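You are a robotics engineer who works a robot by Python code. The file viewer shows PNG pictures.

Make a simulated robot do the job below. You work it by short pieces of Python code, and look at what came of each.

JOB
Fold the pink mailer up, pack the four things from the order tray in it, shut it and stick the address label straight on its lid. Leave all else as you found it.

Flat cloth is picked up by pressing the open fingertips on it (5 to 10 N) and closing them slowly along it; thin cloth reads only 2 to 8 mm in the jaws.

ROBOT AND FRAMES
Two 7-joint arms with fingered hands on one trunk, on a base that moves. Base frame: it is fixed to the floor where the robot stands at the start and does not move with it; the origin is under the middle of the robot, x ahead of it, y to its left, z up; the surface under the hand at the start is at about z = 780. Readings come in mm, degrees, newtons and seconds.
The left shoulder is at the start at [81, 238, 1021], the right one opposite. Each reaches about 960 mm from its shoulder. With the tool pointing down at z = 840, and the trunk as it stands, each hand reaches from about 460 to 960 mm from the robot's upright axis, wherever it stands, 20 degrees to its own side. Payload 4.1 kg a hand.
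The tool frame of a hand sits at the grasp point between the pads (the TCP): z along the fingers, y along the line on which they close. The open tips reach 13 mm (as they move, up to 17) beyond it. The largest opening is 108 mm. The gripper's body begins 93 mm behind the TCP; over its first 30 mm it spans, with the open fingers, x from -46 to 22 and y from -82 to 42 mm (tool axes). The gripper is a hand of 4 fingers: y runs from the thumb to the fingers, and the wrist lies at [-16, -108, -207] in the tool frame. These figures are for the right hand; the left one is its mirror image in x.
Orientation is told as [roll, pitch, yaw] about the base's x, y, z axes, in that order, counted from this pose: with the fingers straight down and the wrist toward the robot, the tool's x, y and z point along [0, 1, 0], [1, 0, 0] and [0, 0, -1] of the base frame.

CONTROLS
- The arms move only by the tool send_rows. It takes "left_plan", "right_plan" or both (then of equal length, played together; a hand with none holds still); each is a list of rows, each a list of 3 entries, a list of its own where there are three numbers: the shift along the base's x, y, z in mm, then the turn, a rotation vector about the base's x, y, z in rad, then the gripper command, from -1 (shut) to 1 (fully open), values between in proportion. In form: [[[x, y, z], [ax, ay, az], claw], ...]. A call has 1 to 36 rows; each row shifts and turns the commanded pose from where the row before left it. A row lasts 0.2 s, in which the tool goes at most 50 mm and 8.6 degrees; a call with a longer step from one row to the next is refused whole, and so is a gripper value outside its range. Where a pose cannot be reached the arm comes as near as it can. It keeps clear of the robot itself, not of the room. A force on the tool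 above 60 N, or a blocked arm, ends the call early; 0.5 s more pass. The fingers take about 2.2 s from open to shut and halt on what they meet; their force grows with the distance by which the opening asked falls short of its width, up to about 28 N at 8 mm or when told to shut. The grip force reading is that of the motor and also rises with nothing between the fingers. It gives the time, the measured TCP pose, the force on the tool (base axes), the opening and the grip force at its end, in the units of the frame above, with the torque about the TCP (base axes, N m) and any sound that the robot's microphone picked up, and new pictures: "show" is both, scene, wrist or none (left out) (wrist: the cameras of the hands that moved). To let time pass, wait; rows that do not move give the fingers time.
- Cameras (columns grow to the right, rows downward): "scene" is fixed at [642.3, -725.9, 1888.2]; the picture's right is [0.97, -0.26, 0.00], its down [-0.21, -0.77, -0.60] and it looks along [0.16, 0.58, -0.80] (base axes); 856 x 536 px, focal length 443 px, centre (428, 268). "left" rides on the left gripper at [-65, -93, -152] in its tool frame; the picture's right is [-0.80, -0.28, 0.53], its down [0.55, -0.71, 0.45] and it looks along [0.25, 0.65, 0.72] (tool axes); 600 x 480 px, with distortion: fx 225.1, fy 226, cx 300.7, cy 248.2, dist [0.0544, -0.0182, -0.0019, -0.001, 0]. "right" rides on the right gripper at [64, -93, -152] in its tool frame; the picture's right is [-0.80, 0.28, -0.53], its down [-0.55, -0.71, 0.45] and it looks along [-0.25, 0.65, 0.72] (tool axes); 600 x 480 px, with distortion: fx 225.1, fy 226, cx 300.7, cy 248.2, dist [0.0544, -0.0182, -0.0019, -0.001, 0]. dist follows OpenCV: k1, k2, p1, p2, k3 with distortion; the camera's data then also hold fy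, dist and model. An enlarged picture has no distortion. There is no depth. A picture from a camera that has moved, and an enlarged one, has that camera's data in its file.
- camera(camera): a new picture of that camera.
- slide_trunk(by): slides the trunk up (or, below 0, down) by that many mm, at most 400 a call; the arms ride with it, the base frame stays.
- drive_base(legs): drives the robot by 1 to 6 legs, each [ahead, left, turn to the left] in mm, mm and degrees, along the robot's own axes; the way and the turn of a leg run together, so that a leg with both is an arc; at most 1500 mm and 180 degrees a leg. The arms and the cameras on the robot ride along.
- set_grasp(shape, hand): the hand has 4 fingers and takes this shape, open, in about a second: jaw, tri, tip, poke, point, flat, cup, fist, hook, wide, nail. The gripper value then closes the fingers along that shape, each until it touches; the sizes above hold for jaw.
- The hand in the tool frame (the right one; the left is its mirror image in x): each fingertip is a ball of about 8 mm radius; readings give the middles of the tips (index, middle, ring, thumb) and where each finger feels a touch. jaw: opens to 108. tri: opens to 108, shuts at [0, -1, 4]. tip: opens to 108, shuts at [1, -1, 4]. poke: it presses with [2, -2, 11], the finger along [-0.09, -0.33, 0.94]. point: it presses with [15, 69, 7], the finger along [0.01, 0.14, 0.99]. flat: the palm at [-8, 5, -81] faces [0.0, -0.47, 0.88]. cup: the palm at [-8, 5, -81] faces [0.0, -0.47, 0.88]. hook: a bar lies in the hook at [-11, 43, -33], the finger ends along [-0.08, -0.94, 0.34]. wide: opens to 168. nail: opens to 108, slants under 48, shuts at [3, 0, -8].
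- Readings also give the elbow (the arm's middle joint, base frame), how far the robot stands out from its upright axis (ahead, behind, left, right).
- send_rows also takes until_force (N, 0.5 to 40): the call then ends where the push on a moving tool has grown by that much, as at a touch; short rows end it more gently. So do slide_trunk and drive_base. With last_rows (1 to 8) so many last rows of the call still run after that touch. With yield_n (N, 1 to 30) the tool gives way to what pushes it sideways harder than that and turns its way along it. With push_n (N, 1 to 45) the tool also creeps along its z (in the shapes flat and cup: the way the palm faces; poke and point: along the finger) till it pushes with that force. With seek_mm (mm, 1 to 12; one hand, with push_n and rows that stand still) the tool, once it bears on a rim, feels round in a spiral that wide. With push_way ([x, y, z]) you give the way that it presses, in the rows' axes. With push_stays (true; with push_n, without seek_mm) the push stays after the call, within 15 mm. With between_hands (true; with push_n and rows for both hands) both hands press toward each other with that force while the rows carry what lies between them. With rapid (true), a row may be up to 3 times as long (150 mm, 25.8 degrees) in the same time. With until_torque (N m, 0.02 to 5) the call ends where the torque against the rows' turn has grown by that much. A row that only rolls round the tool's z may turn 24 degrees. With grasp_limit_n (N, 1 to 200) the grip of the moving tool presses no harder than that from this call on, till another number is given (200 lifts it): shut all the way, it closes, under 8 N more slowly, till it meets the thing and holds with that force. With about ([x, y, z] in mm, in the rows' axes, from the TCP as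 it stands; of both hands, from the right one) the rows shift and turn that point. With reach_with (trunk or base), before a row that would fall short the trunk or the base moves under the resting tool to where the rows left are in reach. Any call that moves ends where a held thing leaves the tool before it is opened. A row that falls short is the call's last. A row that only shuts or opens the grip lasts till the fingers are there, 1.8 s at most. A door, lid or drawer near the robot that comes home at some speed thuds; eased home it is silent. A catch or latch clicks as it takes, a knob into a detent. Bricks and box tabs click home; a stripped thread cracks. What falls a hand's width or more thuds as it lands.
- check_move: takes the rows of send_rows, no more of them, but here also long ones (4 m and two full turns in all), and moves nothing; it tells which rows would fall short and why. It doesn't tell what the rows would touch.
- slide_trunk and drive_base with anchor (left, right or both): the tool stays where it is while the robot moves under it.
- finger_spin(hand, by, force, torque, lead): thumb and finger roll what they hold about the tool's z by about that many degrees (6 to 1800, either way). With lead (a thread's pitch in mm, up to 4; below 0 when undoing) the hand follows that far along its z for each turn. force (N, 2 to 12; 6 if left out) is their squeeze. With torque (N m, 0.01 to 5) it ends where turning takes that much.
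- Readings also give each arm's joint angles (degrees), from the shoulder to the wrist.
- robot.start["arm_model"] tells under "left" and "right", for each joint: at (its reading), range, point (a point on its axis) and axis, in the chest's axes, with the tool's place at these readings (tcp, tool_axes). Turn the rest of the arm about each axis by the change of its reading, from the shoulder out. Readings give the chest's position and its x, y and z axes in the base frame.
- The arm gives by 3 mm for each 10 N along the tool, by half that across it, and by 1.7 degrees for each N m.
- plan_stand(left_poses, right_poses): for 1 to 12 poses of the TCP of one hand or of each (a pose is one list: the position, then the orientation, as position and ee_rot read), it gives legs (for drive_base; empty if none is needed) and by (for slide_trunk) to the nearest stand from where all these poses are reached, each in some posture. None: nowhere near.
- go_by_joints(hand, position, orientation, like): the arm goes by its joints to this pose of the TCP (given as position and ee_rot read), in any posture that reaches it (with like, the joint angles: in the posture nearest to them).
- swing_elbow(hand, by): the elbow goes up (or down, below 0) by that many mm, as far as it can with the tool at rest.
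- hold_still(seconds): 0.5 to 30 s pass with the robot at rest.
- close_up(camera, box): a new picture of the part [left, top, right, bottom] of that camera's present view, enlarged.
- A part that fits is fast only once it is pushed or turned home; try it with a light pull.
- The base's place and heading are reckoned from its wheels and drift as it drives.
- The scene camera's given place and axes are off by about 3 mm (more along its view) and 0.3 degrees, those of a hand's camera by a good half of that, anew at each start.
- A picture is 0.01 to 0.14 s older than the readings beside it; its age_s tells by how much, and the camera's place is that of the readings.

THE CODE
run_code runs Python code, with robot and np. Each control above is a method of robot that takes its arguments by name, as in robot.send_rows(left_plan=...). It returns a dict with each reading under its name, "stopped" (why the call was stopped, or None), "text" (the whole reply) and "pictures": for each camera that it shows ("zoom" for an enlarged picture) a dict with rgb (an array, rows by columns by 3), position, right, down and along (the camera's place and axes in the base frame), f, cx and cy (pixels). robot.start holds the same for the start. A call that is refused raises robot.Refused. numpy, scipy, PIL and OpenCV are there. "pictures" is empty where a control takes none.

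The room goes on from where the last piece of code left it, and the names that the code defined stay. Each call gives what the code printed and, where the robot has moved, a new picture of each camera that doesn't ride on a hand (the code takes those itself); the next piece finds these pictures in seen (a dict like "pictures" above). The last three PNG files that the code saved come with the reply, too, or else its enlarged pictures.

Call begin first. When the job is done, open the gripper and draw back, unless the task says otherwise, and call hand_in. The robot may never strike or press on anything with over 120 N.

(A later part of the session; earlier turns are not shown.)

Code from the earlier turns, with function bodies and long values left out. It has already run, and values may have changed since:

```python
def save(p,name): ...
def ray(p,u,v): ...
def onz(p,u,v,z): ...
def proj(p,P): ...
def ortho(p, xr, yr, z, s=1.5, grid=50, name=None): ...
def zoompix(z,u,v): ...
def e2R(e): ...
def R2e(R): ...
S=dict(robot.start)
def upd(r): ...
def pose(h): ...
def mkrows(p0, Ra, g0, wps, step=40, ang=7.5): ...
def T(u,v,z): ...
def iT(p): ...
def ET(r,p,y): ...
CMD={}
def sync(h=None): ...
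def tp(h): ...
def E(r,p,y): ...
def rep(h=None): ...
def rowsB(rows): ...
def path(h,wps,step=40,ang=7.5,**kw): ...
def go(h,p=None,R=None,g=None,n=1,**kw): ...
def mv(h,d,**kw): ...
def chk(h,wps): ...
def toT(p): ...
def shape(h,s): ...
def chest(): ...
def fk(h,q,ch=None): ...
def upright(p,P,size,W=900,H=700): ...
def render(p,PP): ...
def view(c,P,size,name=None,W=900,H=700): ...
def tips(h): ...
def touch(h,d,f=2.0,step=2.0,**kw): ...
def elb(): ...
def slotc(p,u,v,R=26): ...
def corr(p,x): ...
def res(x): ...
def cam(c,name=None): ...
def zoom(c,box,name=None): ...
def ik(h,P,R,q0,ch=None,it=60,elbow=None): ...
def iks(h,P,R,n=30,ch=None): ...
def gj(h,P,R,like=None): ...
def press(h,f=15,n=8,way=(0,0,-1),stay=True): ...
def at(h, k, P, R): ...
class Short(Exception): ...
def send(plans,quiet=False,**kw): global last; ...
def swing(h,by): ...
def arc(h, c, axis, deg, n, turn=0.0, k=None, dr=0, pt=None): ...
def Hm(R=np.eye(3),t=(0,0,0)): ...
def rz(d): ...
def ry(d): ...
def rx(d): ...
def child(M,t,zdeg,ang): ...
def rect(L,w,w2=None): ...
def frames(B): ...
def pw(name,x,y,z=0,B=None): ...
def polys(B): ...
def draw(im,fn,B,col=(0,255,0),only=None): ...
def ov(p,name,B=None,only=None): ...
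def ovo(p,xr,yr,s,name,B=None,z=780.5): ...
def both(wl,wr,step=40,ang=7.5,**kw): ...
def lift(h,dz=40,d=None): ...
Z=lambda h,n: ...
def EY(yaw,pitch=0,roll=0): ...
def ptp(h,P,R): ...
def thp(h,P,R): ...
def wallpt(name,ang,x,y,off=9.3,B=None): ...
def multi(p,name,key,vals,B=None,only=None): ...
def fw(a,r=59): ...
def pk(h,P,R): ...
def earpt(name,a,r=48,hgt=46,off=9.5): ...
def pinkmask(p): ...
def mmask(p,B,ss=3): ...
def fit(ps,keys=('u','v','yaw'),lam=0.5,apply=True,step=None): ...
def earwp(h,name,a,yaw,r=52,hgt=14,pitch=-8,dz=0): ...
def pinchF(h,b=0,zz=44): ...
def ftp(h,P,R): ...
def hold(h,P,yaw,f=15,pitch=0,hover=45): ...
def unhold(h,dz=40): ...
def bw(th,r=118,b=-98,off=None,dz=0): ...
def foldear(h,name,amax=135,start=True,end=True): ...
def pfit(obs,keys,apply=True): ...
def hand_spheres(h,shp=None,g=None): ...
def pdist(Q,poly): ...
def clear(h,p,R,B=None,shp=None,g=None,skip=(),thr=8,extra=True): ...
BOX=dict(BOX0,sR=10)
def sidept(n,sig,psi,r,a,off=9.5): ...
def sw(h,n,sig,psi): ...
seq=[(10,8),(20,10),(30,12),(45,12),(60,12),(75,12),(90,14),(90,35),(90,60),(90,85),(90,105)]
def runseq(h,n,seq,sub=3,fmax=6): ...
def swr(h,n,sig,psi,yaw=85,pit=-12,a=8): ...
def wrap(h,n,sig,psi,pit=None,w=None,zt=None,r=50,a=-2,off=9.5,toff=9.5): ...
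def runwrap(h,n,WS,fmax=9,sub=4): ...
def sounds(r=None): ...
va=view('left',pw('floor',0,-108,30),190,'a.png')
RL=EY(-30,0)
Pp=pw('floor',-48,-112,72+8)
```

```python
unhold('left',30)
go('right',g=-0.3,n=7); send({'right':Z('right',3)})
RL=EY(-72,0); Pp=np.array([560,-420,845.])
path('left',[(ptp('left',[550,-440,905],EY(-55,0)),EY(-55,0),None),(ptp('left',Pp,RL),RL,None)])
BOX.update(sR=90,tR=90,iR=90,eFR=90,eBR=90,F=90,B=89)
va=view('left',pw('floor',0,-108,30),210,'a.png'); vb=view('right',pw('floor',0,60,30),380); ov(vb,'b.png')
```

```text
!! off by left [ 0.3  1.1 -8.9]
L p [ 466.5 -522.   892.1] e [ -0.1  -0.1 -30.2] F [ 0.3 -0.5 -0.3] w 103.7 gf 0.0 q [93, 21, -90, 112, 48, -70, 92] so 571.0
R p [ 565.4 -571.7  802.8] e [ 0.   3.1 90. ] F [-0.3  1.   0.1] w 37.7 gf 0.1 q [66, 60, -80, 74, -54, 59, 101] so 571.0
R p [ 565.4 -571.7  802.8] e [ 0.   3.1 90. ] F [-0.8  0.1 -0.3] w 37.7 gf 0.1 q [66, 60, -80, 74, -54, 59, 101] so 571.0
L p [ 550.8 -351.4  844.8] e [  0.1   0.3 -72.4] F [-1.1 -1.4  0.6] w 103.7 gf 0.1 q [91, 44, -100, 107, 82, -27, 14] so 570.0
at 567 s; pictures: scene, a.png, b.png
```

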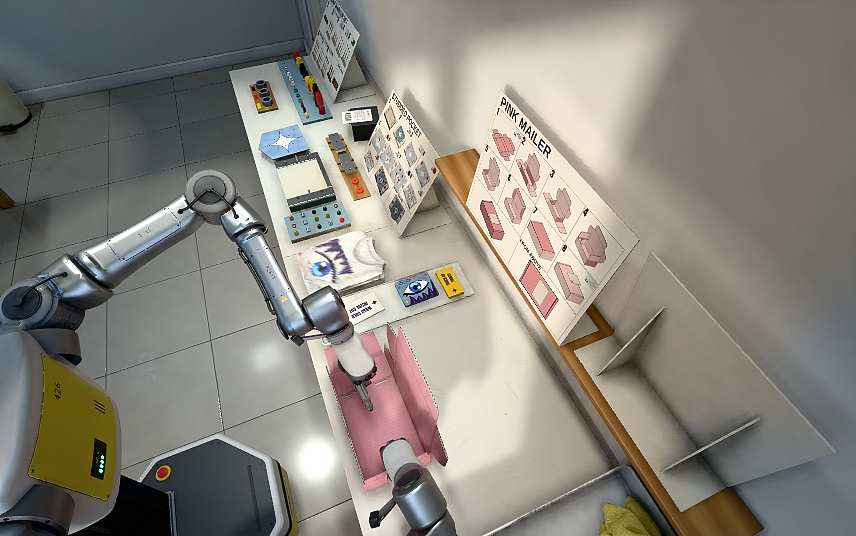

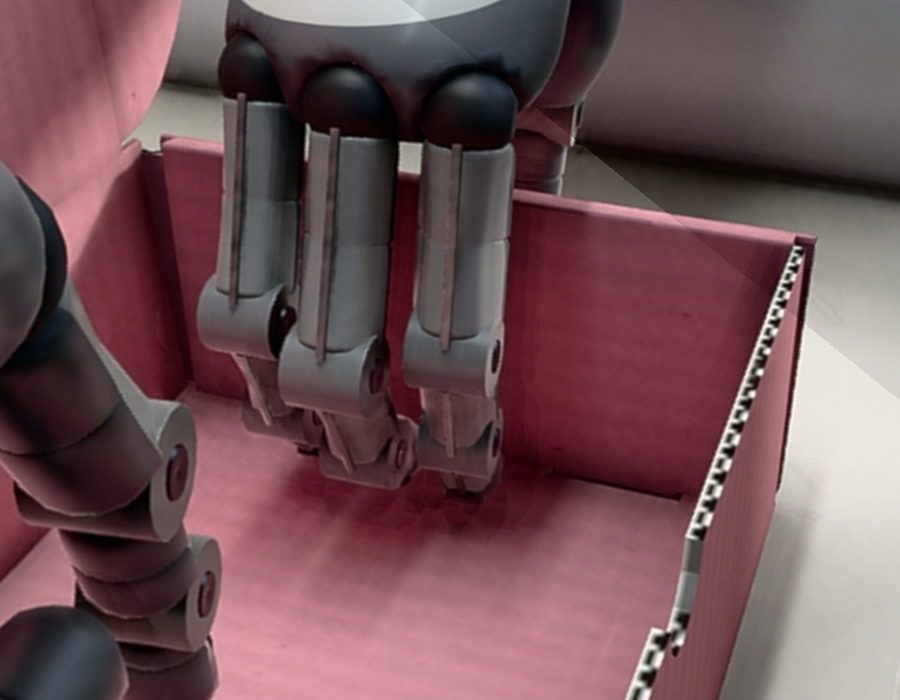

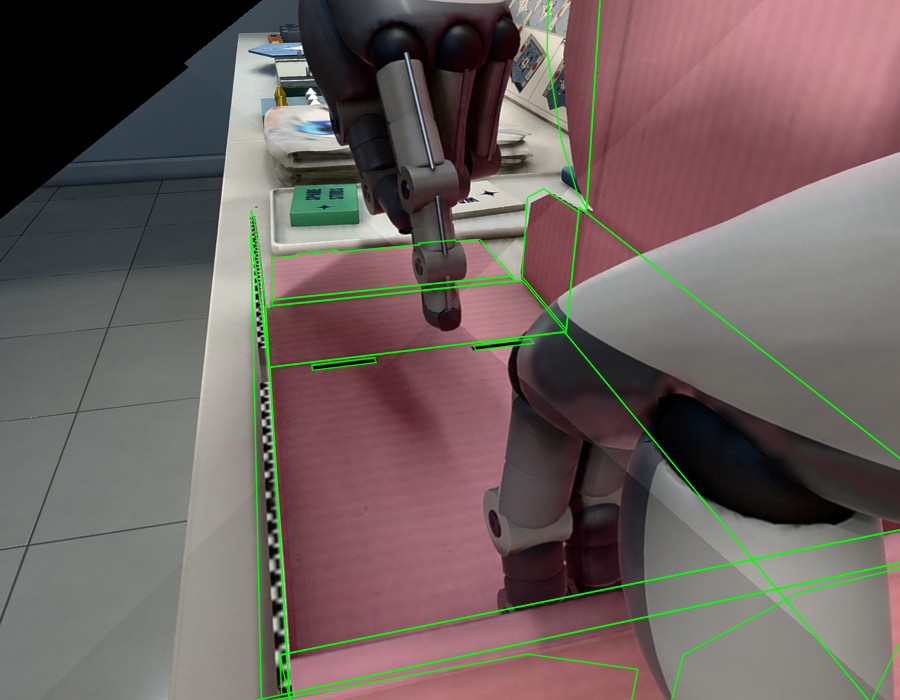

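```python
go('left',ptp('left',[540,-330,930],EY(-50,0)),EY(-50,0),quiet=True)
go('right',g=-1,n=5,grasp_limit_n=15,quiet=True); send({'right':Z('right',2)},quiet=True)
mv('right',[0,-55,1],step=6)
go('right',g=-0.3,n=6,quiet=True); BOX['v']-=55
mv('right',[-8,0,95],step=20)
ps=[cam('left'),cam('right')]; fit(ps,('u','v','yaw'),step=3)
P,R=pinchF('right',-6); R=E(0,0,BOX['yaw']+3)
wp=[([510,-600,910],EY(45,0),None),(P+[0,0,75],R,-0.3),(P,R,None)]
for w in wp: print(clear('right',w[0],w[1]))
r=chk('right',wp)
```

```text
R p [ 565.2 -626.2  804.9] e [ 0.   3.1 90. ] F [-0.2  0.2 -0.8] w 9.0 gf 15.0 q [64, 63, -78, 70, -52, 63, 95] so 587.0
    right_touch: [[9.0, 6.0, 4.1], [-10.0, 4.6, 2.9], [-27.6, 4.7, -0.3], [1.6, -3.8, 2.0]]
R p [ 558.5 -624.4  900.8] e [-0.1  3.1 90. ] F [ 0.2 -0.3 -0.4] w 37.7 gf 0.1 q [71, 68, -77, 76, -51, 68, 101] so 600.0
fit {'u': 574.4, 'v': -512.5, 'yaw': -1.5}
[]
[]
[]
right hand would fall short: row 2, 3 (row 2: joint 6, 7 at its end (1 is at the shoulder); short by 33.0 mm and 16.0 degrees; another posture of the arm reaches the last pose; with reach_with the robot looks for a place from which the rows are in reach)
right
at 580 s; pictures: scene
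```

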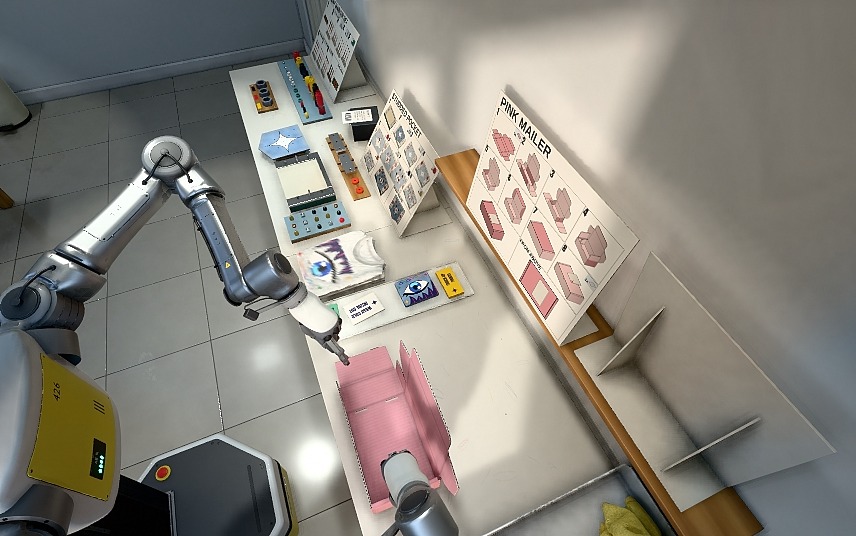

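```python
wp=[([540,-650,925],EY(65,-24),None),([510,-665,915],EY(38,-29),None),([500,-665,905],EY(12,-29),None),([495,-590,905],EY(3,-10),None),(P+[0,0,75],R,-0.3)]
for w in wp: print(clear('right',w[0],w[1]))
r=chk('right',wp+[(P,R,None)])
if 'every row' in r['text']:
    path('right',wp); elb()
    ps=[cam('left'),cam('right')]; fit(ps,('u','v','yaw'),step=3)
    va=view('right',pw('floor',0,60,20),380); ov(va,'a.png'); vb=view('left',pw('floor',0,0,20),380); ov(vb,'b.png')
```

```text
[]
[]
[]
[]
[]
every row is in reach
right 
R p [ 499.7 -515.7  904.5] e [-0.5  0.2  1.6] F [-0.6  0.6 -0.4] w 38.0 gf 0.1 q [66, 65, -72, 137, 43, -82, 88] so 590.0
elbows [ 316.  131. 1228.] [ 276. -855. 1113.] [638.0, 289.0, 546.0, 590.0]
fit {'u': 573.7, 'v': -510.0, 'yaw': -1.4}
at 584 s; pictures: scene, a.png, b.png
```

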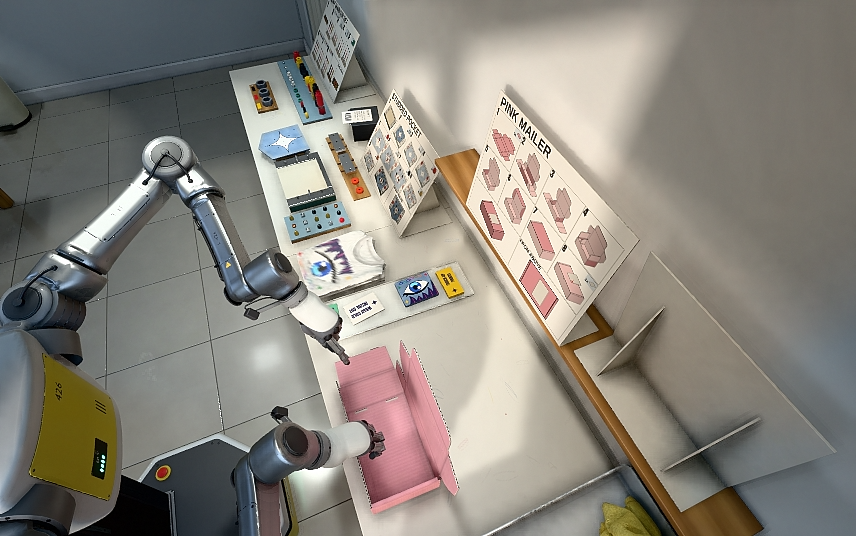

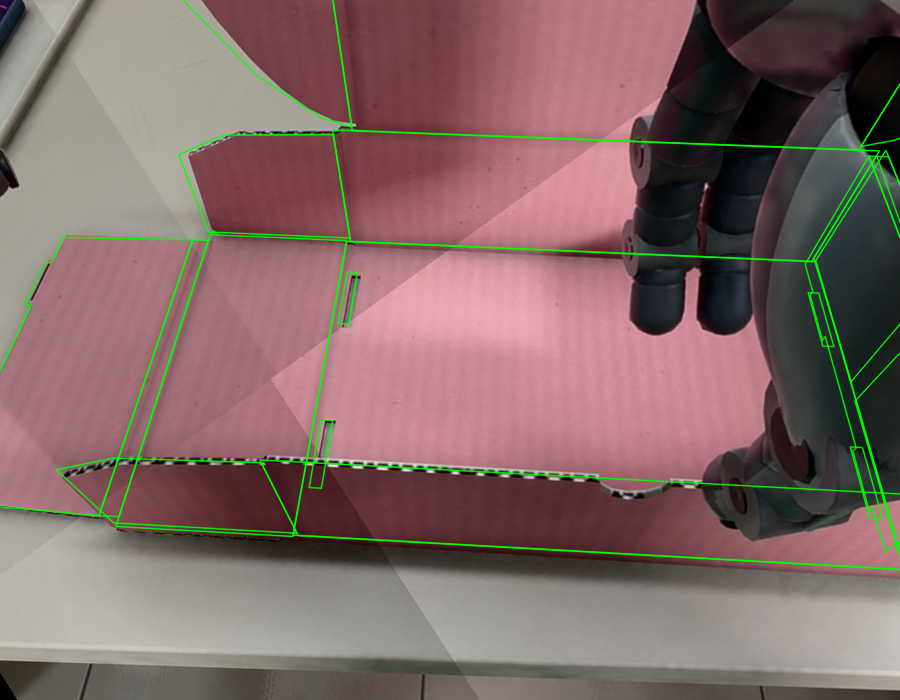

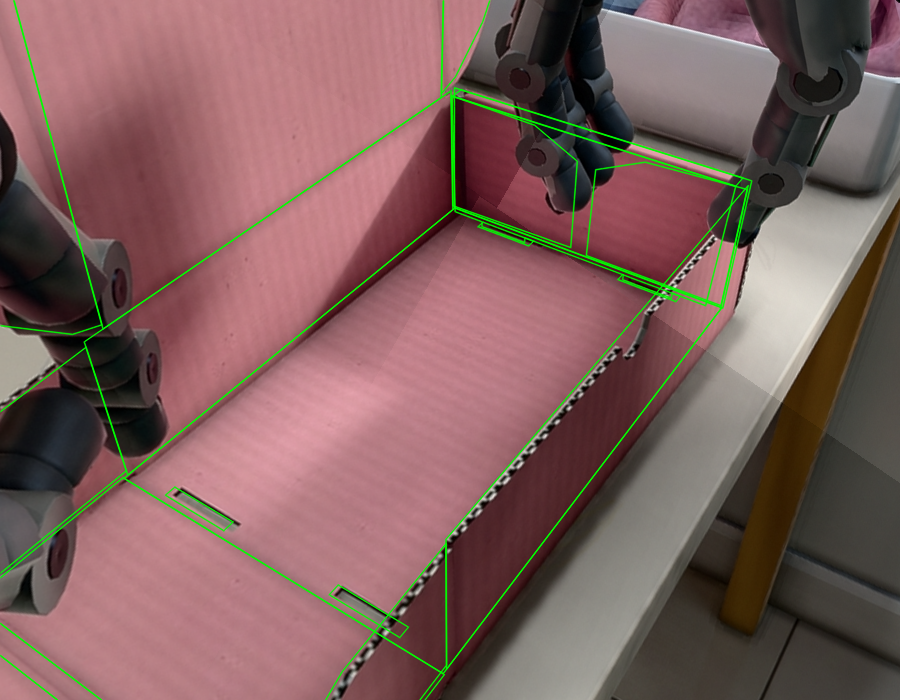

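```python
BOX.update(u=572.5,v=-511)
P,R=pinchF('right',-8); R=E(0,0,BOX['yaw']+4)
path('right',[(P+[0,0,70],R,None),(P,R,None)],step=20,quiet=True)
go('right',g=-1,n=4,grasp_limit_n=22,quiet=True); send({'right':Z('right',3)})
touch('right',[0,0,-8],3,step=1,quiet=True); press('right',14)
ps=[cam('left'),cam('right')]; fit(ps,('u','v','yaw'),step=3)
va=view('right',pw('floor',0,110,20),300); ov(va,'a.png'); vb=view('left',pw('floor',0,20,20),380); ov(vb,'b.png')
```

```text
R p [ 494.8 -517.   827.8] e [-0.1  0.2  2.6] F [0.2 0.4 0.8] w 4.6 gf 22.2 q [57, 62, -76, 133, 30, -77, 88] so 591.0
    right_touch: [[8.1, 3.2, 3.1], [-8.8, 2.4, 2.8], [-27.3, 1.4, 0.6], [1.6, -0.3, 1.1]]
>> ["stopped in row 3 (right hand): the force on the tool changed by as much as was asked; the commanded pose now lies on the row's line, as far along as t"]
R p [ 496.3 -516.5  825.5] e [0.  0.  2.7] F [-2.2  0.3 12.7] w 6.0 gf 22.6 q [56, 62, -76, 132, 30, -76, 88] so 590.0
    right_touch: [[4.9, 3.1, 2.2], [-9.6, 1.6, 2.2], [-27.2, -0.6, 1.0], [0.9, -0.9, 0.9]]
fit {'u': 577.8, 'v': -506.6, 'yaw': -0.1}
at 593 s; pictures: scene, a.png, b.png
```

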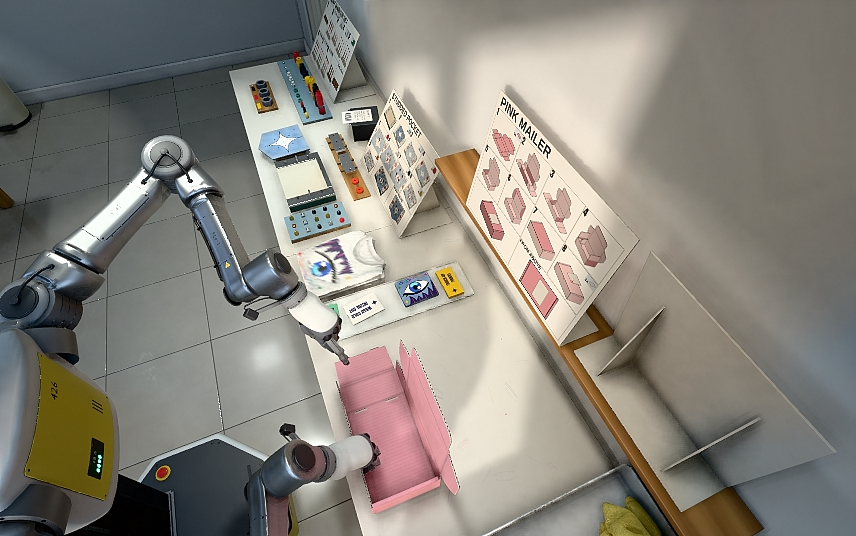

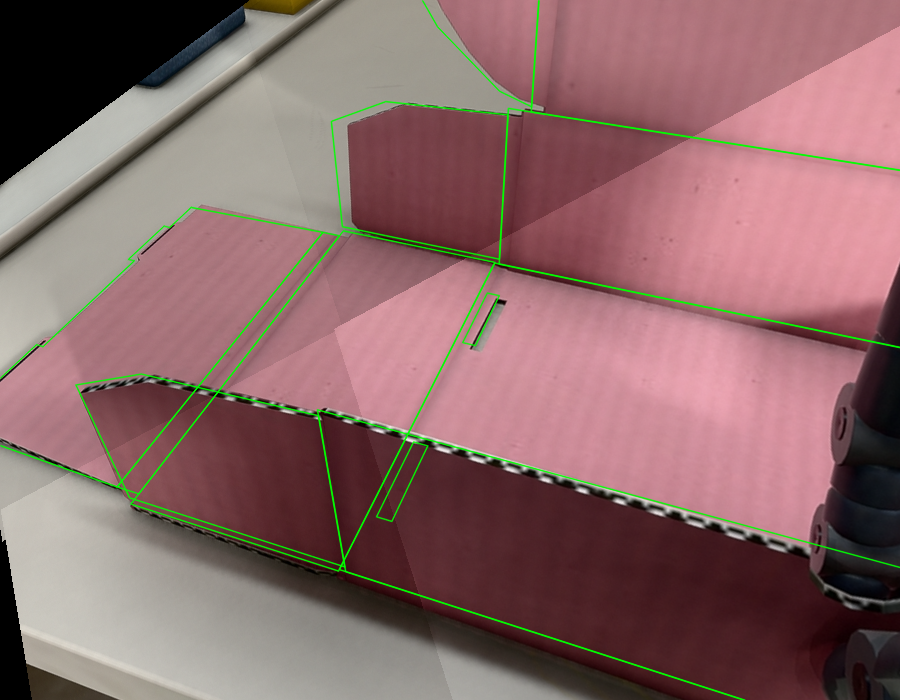

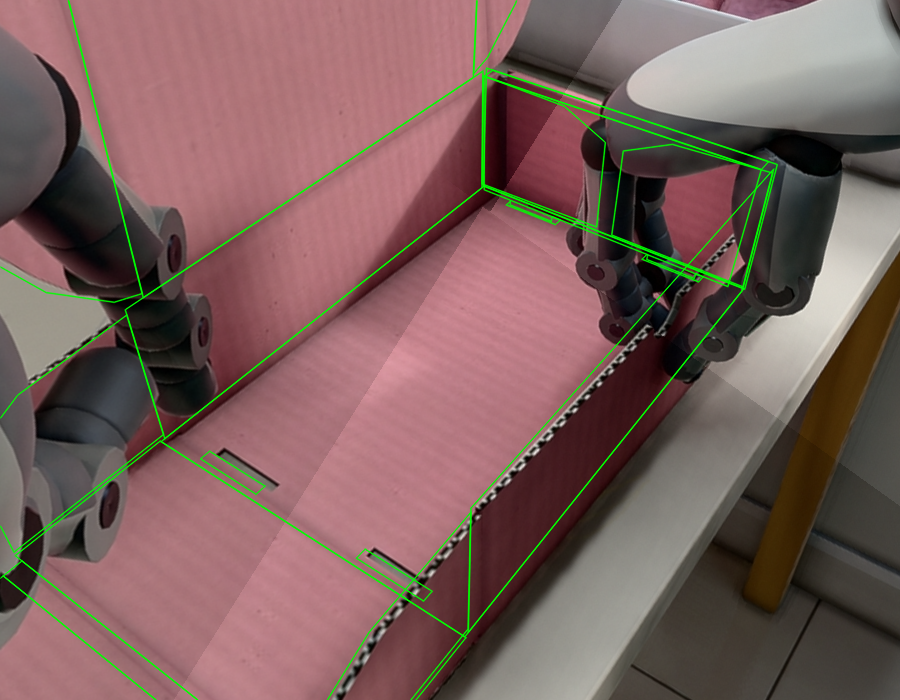

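```python
pfit([(va,'floor',41,111.5,488,324),(va,'B',69,115,522,114),(va,'F',68.5,-115,322,411),(va,'eBL',72,-52,349,125),(va,'eFL',72,52,81,392),(vb,'floor',41,111.5,247,469),(vb,'F',68.5,-115,474,513),(vb,'B',69,-115,503,73)],('u','v','yaw'))
yw=foldear('left','eFL',amax=134)
BOX['eFL']=88
path('left',[earwp('left','eFL',70,-55,dz=100)])
multi(view('right',pw('floor',-30,110,30),220),'a.png','eFL',[80,90,100])
```

```text
{'u': 572.1, 'v': -510.1, 'yaw': -1.8} res mm [ 1.2  0.1  0.  -0.3 -1.   1.4 -1.9 -0.7 -0.4 -1.9 -1.  -0.8  1.4 -1.4  0.6 -0.9]
every row is in reach
left 
[ 475.88 -345.46  796.98]
elbows [ 328.  105. 1043.] [ 266. -856. 1060.] [622.0, 289.0, 521.0, 590.0]
L p [ 476.2 -289.2  785.5] e [  0.5  -7.5 -40.3] F [-0.8  0.7 -0.5] w 103.7 gf 0.0 q [68, 53, -99, 125, 13, -47, 80] so 590.0
    left_touch: [[-10.5, 74.6, 4.6], -, -, -]
L p [ 517.7 -300.4  787.5] e [  0.4  -7.5 -56. ] F [-1.   0.8 -0.3] w 103.7 gf 0.0 q [77, 52, -105, 115, 23, -25, 67] so 590.0
    left_touch: [[-18.7, 74.3, 5.0], -, -, -]
L p [ 543.2 -326.8  787.3] e [  0.4  -7.7 -71.6] F [0.3 1.2 0.6] w 103.7 gf 0.1 q [89, 45, -117, 103, 33, -3, 56] so 590.0
    left_touch: [[-19.4, 71.3, -2.2], -, -, -]
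L p [ 550.5 -355.7  789.9] e [  0.4  -7.7 -86.5] F [ 0.4  1.6 -0.4] w 103.7 gf 0.1 q [97, 36, -130, 93, 34, 17, 54] so 590.0
    left_touch: [[-19.7, 73.6, -2.1], -, -, -]
L p [ 521.7 -303.4  787.4] e [  0.4  -7.7 -58.4] F [ 0.1 -0.4  0. ] w 103.7 gf 0.0 q [78, 52, -105, 114, 26, -22, 63] so 590.0
L p [ 516.2 -306.5  889.9] e [  0.4  -7.9 -55.2] F [-1.   0.7 -0.4] w 103.7 gf 0.2 q [91, 57, -106, 122, 36, -26, 65] so 590.0
at 608 s; pictures: scene, a.png
```

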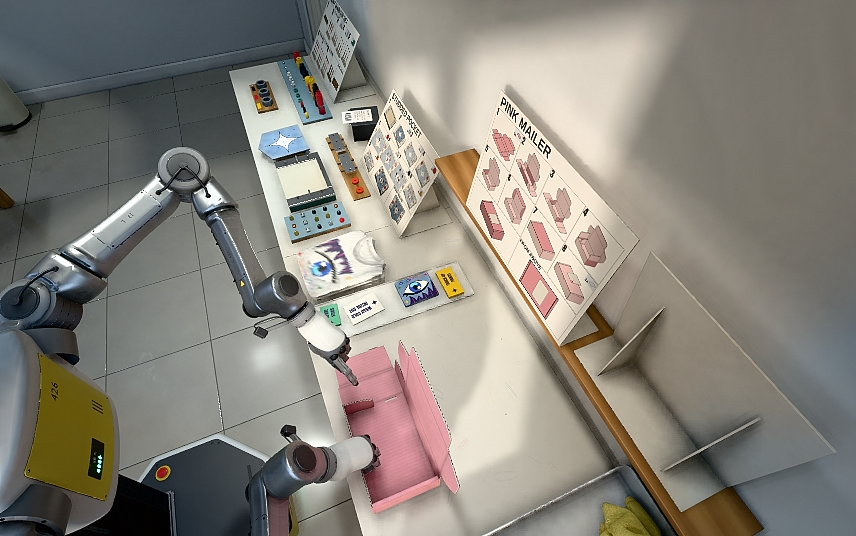

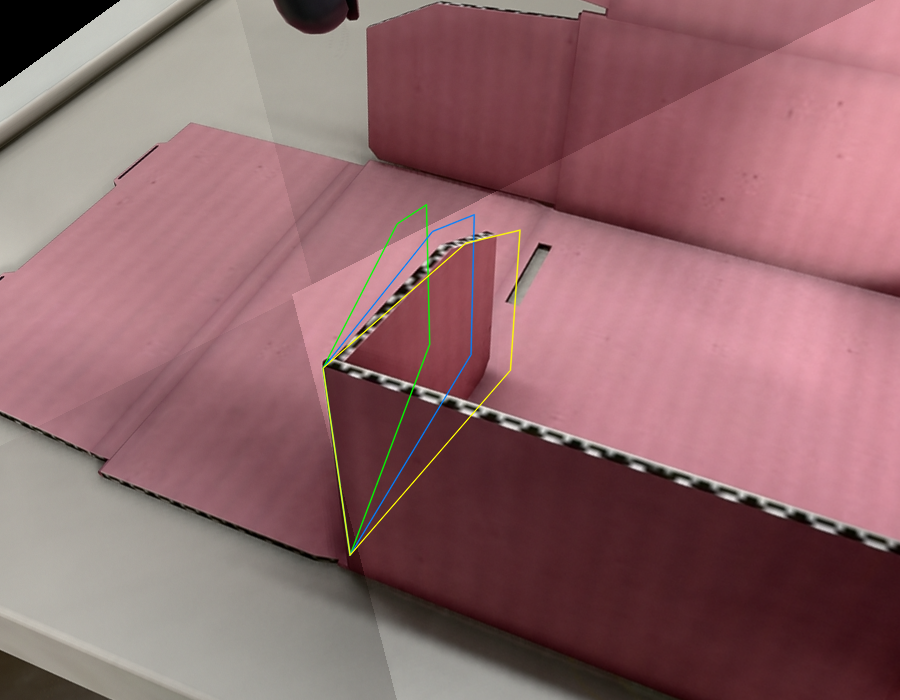

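```python
BOX['eFL']=93
ywb=lambda a:-np.interp(a,[-16,30,60,90,136],[80,82,80,72,57])+BOX['yaw']
R1=EY(-70,-8); R2=EY(ywb(-16),-8)
wp=[(ptp('left',pw('floor',20,215,110),R1),R1,None),(ptp('left',pw('floor',97,205,85),R2),R2,None),(ptp('left',pw('floor',99,180,45),R2),R2,None),earwp('left','eBL',-16,ywb(-16))]
for w in wp: print(clear('left',w[0],w[1],thr=12))
for a in (0,30,60,90,120,133):
    w=earwp('left','eBL',a,ywb(a)); print(a,clear('left',w[0],w[1],dict(BOX,eBL=a),skip=('floor','sL','tL','iL')))
r=chk('left',wp+[earwp('left','eBL',a,ywb(a)) for a in (0,30,60,90,120,133)])
```

```text
[]
[]
['eBL-idx 10']
['eBL-idx 10', 'table-idxtip 8']
0 ['eBL-idx -3', 'table-idxtip 8']
30 ['eBL-idx -1']
60 ['eBL-idxtip -1']
90 ['eBL-idxtip -1']
120 ['eBL-idxtip -1']
133 ['eBL-idxtip -1']
every row is in reach
left
at 608 s; pictures: scene
```

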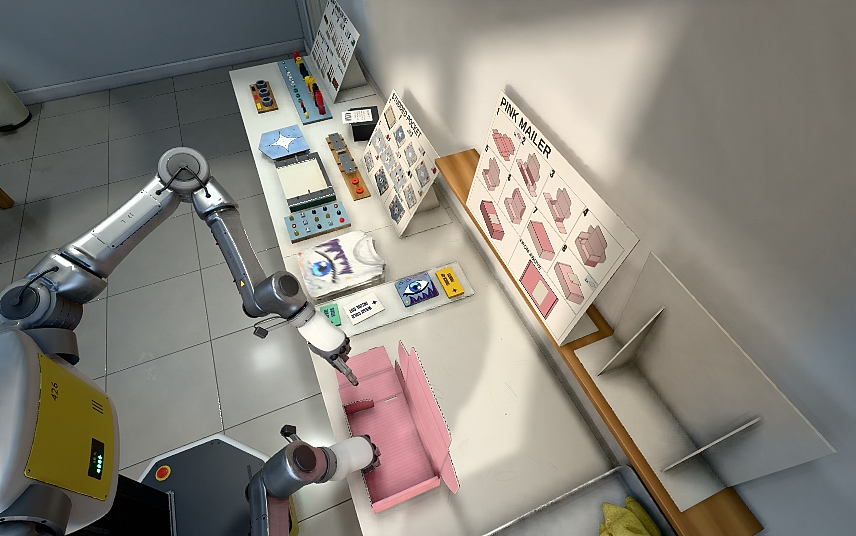

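```python
path('left',wp[:2]); path('left',wp[2:],step=12); elb()
for a0,a1 in ((-16,30),(30,65),(65,100),(100,133)):
    path('left',[earwp('left','eBL',a,ywb(a)) for a in np.linspace(a0,a1,7)[1:]]+[(None,None,None,2)])
    if np.linalg.norm(S['left_contact_force'])>5: print('FORCE'); break
else:
    path('left',[earwp('left','eBL',a,ywb(a)) for a in (120,100,85,65)]+[(None,None,None,2)])
BOX['eBL']=90
va=view('right',pw('floor',10,110,30),220); ov(va,'a.png'); vb=view('left',pw('floor',0,90,20),260); ov(vb,'b.png')
```

```text
L p [ 679.3 -239.7  859.9] e [  0.1  -7.7 -82.1] F [ 0.4  0.4 -0.3] w 103.7 gf 0.2 q [100, 36, -142, 64, 30, 46, 67] so 590.0
L p [ 682.1 -282.1  787.1] e [  0.3  -7.5 -82. ] F [-0.3 -0.1  0.2] w 103.7 gf 0.0 q [89, 32, -131, 56, 19, 42, 73] so 590.0
elbows [ 397.  -30. 1138.] [ 262. -857. 1052.] [802.0, 289.0, 388.0, 590.0]
L p [ 640.2 -278.3  790.6] e [  0.3  -7.7 -83.8] F [-0.6  0.6 -0.1] w 103.7 gf 0.1 q [90, 38, -126, 68, 12, 36, 73] so 590.0
    left_touch: [[-19.8, 73.9, -2.8], -, -, -]
L p [ 612.7 -297.2  789.5] e [  0.3  -7.6 -80.6] F [-0.3  2.4 -0.2] w 0.0 gf 0.0 q [90, 40, -124, 78, 11, 26, 75] so 590.0
    left_touch: [[-21.8, 72.5, 5.6], -, -, -]
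L p [ 589.7 -328.5  788.6] e [  0.2  -7.6 -71. ] F [-0.5  1.3  0.3] w 0.0 gf 0.0 q [90, 41, -121, 89, 12, 9, 80] so 590.0
    left_touch: [[-12.2, 75.3, 5.2], -, -, -]
L p [ 584.1 -360.2  788.2] e [  0.2  -7.6 -60.3] F [-0.7  1.2  0.3] w 103.6 gf 0.2 q [90, 39, -118, 94, 14, -6, 86] so 590.0
    left_touch: [[-12.1, 75.6, 6.2], -, -, -]
L p [ 611.8 -296.5  789.5] e [  0.1  -7.6 -81. ] F [-1.2  0.4 -0.1] w 0.0 gf 0.1 q [91, 40, -124, 78, 12, 26, 74] so 590.0
at 623 s; pictures: scene, a.png, b.png
```

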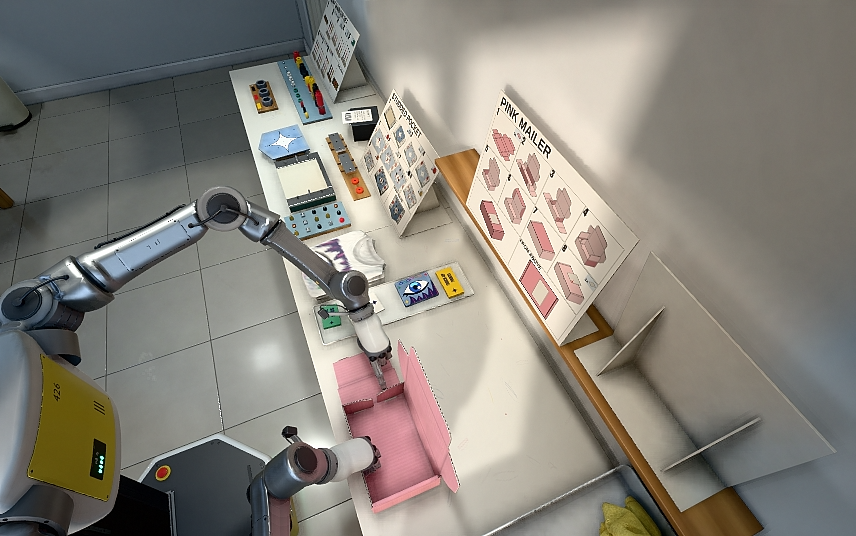

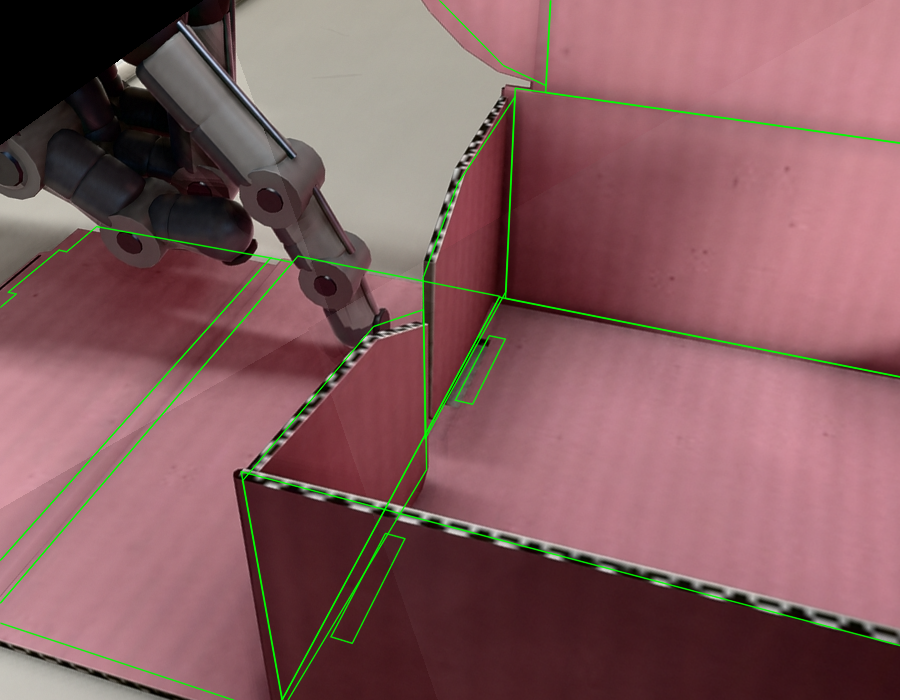

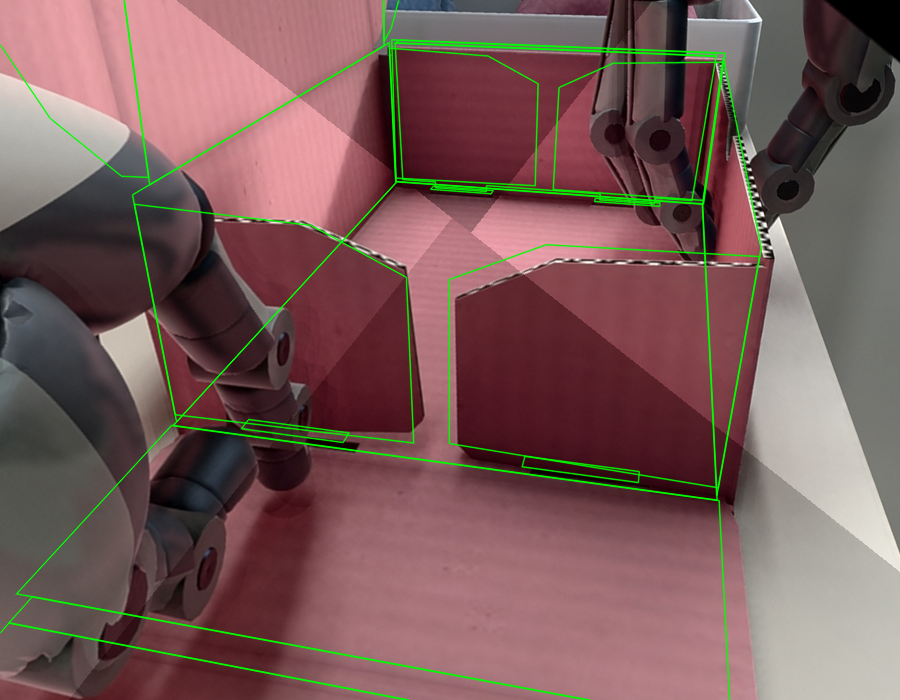

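```python
BOX.update(u=569.5,v=-507.5,B=86)
path('left',[(CMD['left'][0]+[-15,20,95],None,None),([470,-270,915],EY(-25,-10),None)]); shape('left','nail'); go('left',g=-0.25,n=5)
mv('right',[0,0,8],step=4); sync('right')
pin0=(CMD['right'][0].copy(),CMD['right'][1].copy()); print(pin0[0])
pin0[0][2]=828
c=pw('B',0,0,-1.5); ax=rz(BOX['yaw'])@[0,1,0]
tiltwp=arc('right',c,ax,18,6,0.9); r=chk('right',tiltwp)
path('right',tiltwp+[(None,None,None,2)])
BOX0=dict(BOX)
BOX.update(tilt=-18,u=BOX['u']+76.5*(1-np.cos(np.radians(18))),z=781+76.5*np.sin(np.radians(18)),F=90)
va=view('left',pw('floor',-30,170,10),380); ov(va,'a.png'); vb=view('right',pw('floor',-20,150,10),380); ov(vb,'b.png')
```

```text
L p [ 468.6 -268.5  917.4] e [  0.4  -9.6 -25.2] F [ 0.2 -0.5  0.4] w 0.0 gf 0.0 q [107, 58, -124, 139, 17, -52, 114] so 590.0
left nail [[0.4, 62.1, 2.7], [10.2, -4.9, -51.8], [26.7, -8.1, -61.7], [7.1, -57.3, 3.6]] None
L p [ 468.3 -268.1  916.9] e [  0.5  -9.6 -25.2] F [1.1 0.4 0. ] w 41.2 gf 0.0 q [107, 58, -124, 139, 17, -52, 114] so 590.0
!! off by right [ -0.3  -1.  -20.6]
R p [ 496.  -517.5  812.9] e [-0.   0.3  2.5] F [0.  0.  0.4] w 5.0 gf 21.8 q [56, 62, -76, 132, 30, -77, 88] so 590.0
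    right_touch: [[6.6, 2.5, 2.7], [-9.8, 2.1, 1.7], [-26.2, 0.1, 0.2], [0.6, -2.5, 2.3]]
[ 495.98 -517.48  812.9 ]
every row is in reach
right 
R p [ 513.4 -517.   857.8] e [ 1.3 16.3  2.9] F [-0.9 -0.2 -0.5] w 4.5 gf 21.6 q [67, 61, -71, 124, 62, -78, 77] so 570.0
    right_touch: [[7.2, 1.4, 2.5], [-10.6, 1.1, 2.5], [-26.0, 0.3, -0.1], [0.2, -1.7, 0.9]]
at 633 s; pictures: scene, a.png, b.png
```

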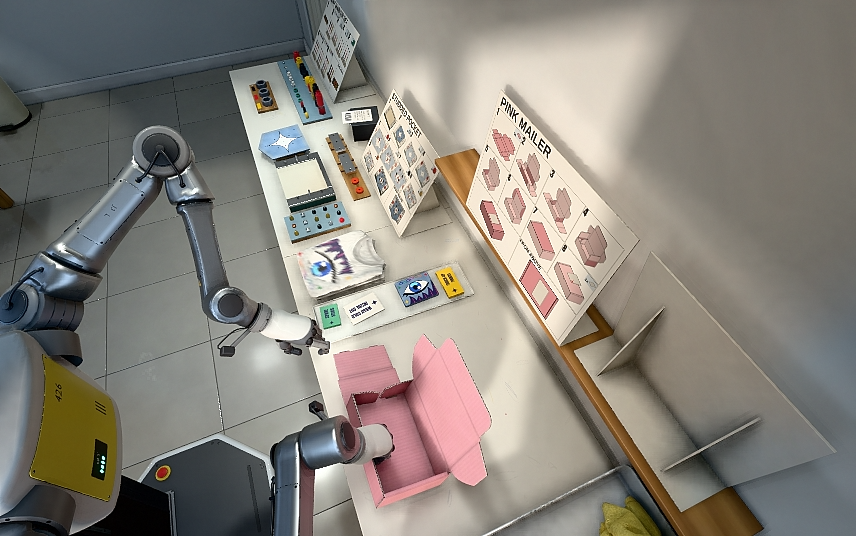

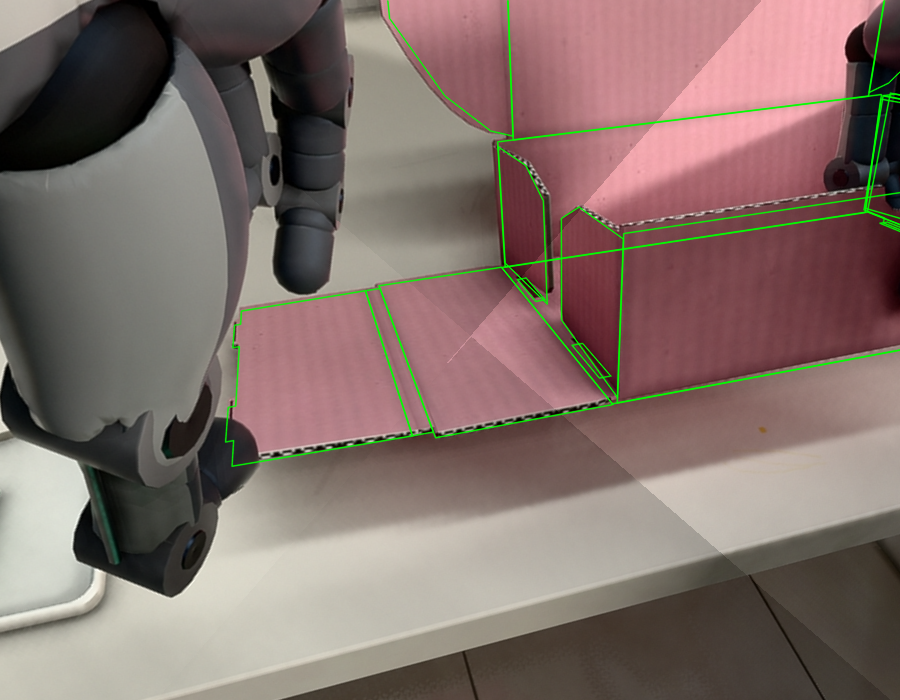

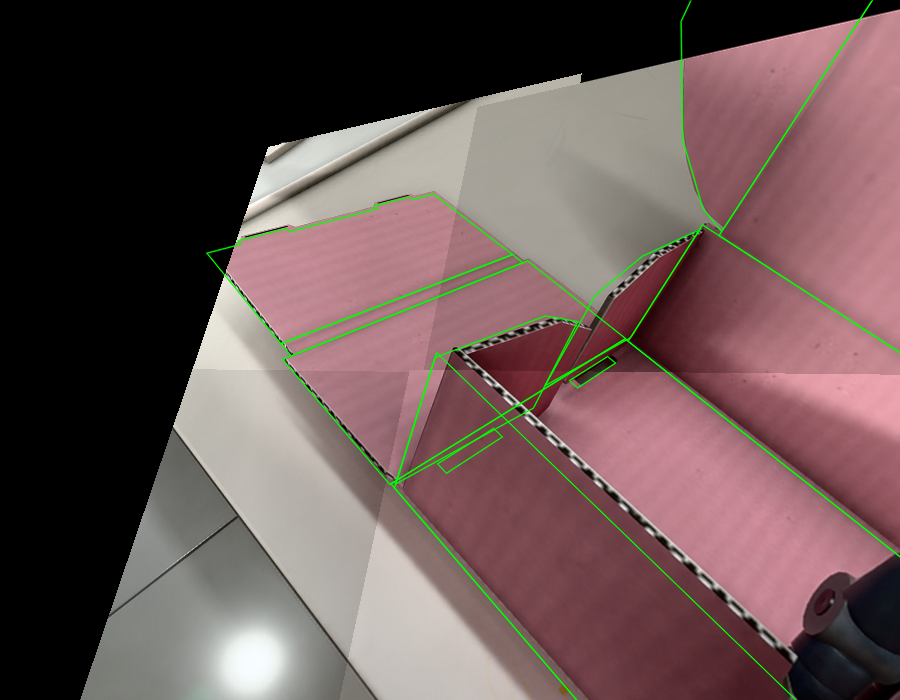

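```python
Rl=EY(-17,-29); Pf=pw('iL',48,59,-9.5,dict(BOX0,sL=10,tL=4,iL=4)); print(Pf,polys(BOX)['iL'][[-1,-2]])
wp=[(thp('left',Pf+d,Rl),Rl,None) for d in ([-34,6,80],[-30,4,24],[-16,2,12],[-1,0,-2])]
for w in wp: print(clear('left',w[0],w[1]))
r=chk('left',wp); assert 'every row' in r['text']
path('left',wp[:2],step=20); path('left',wp[2:],step=5); print(tips('left')[3]); elb()
path('right',tiltwp[::-1][1:]+[([496,-517.5,814],pin0[1],None,2)],step=6)
touch('right',[0,0,-10],3,step=1,quiet=True); press('right',10)
BOX=dict(BOX0,sL=10,tL=4,iL=4,F=92)
va=view('left',pw('floor',-30,170,10),300); ov(va,'a.png'); vb=view('right',pw('floor',-20,150,10),330); ov(vb,'b.png'); rep('left')
```

```text
[ 518.14 -263.48  800.89] [[ 509.98 -310.42  827.2 ]
 [ 513.95 -244.51  826.58]]
[]
[]
['iL-idxtip 6']
['iL-idxtip -3', 'table-thumbtip 2']
every row is in reach
left 
L p [ 512.8 -268.2  831.3] e [  0.4 -28.7 -17.3] F [ 0.3 -0.1 -0.7] w 40.9 gf 0.0 q [85, 49, -123, 128, -14, -74, 128] so 571.0
L p [ 542.5 -272.4  807.2] e [  0.4 -28.7 -17.3] F [-0.5  0.1 -0.8] w 40.9 gf 0.1 q [84, 47, -123, 121, -15, -69, 130] so 571.0
[ 515.26 -262.99  801.92]
elbows [ 361.   76. 1134.] [ 294. -836. 1106.] [656.0, 289.0, 492.0, 571.0]
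R p [ 495.6 -518.2  813.1] e [-0.3  0.3  2.7] F [0.2 0.3 0.5] w 4.3 gf 22.2 q [57, 62, -76, 133, 30, -77, 88] so 591.0
    right_touch: [[3.8, 1.6, 3.6], [-9.0, 0.8, 2.5], [-25.5, -0.7, 1.2], [1.0, -2.6, 2.5]]
>> ["stopped in row 6 (right hand): the force on the tool changed by as much as was asked; the commanded pose now lies on the row's line, as far along as t"]
R p [ 495.9 -516.7  809.6] e [-0.3 -0.1  2.7] F [-1.4  0.2  8.3] w 3.9 gf 22.0 q [56, 62, -76, 132, 29, -77, 88] so 590.0
    right_touch: [[9.5, 1.5, 3.1], [-10.1, 0.1, 1.9], [-26.5, -1.1, 0.4], [0.4, -2.5, 2.5]]
L p [ 542.  -272.1  807.2] e [  0.4 -28.7 -17.3] F [ 0.2 -0.1 -0.3] w 40.9 gf 0.1 q [84, 47, -123, 120, -15, -69, 130] so 590.0
at 644 s; pictures: scene, a.png, b.png
```

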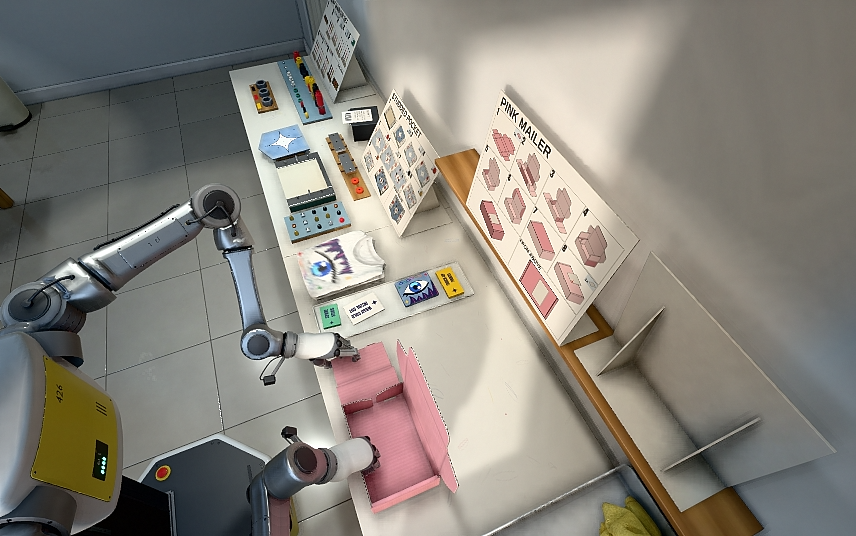

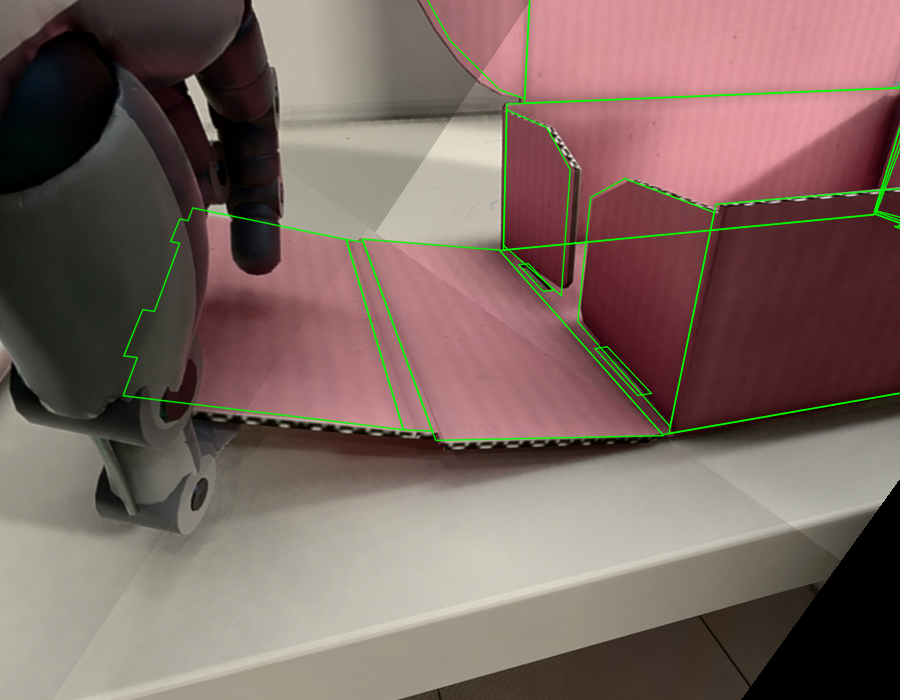

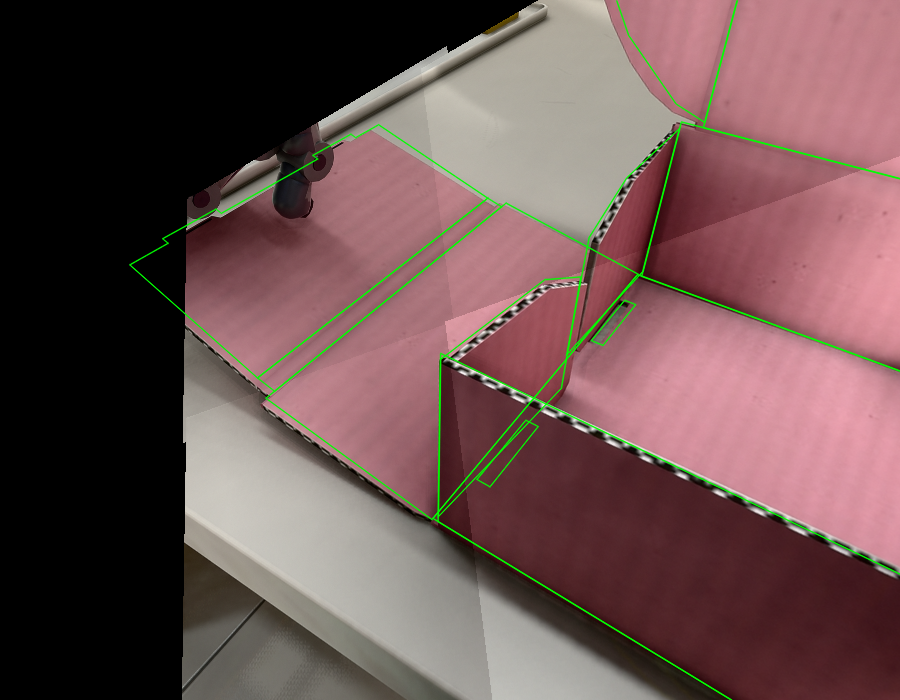

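```python
r=chk('left',[sw('left','L',*q)[0] for q in seq]); assert 'every row' in r['text']
if runseq('left','L',seq[:9]):
    va=view('left',pw('floor',-20,90,60),280); ov(va,'a.png'); vb=view('right',pw('floor',-10,90,60),280); ov(vb,'b.png'); rep()
```

```text
every row is in reach
left 
(20, 10) [ 0.5  0.2 -0.7] [86, 49, -121, 122, -13, -65, 127] 590.0
(30, 12) [ 0.1  0.3 -1.1] [91, 52, -121, 123, -13, -57, 126] 591.0
(45, 12) [-0.4  1.4 -1. ] [93, 54, -119, 117, -17, -37, 124] 591.0
(60, 12) [-0.4  0.1  0.4] [92, 54, -111, 108, -22, -16, 121] 590.0
(75, 12) [0.4 0.2 0.2] [88, 49, -102, 98, -23, 4, 115] 590.0
(90, 14) [0.6 1.7 0.2] [87, 42, -96, 84, -24, 22, 110] 591.0
(90, 35) [0.1 1.3 1.8] [91, 36, -100, 76, -23, 30, 110] 591.0
(90, 60) [-0.6  1.3  1.3] [95, 30, -106, 70, -24, 33, 114] 591.0
L p [ 578.9 -465.6  890.7] e [  0.2  -7.8 -87.2] F [-0.6  1.3  1.3] w 40.2 gf 0.0 q [95, 30, -106, 70, -24, 33, 114] so 591.0
R p [ 495.8 -517.7  807.3] e [-0.1 -0.1  2.6] F [-1.9 -0.6 11.3] w 4.6 gf 22.3 q [56, 62, -76, 132, 30, -77, 88] so 591.0
at 654 s; pictures: scene, a.png, b.png
```

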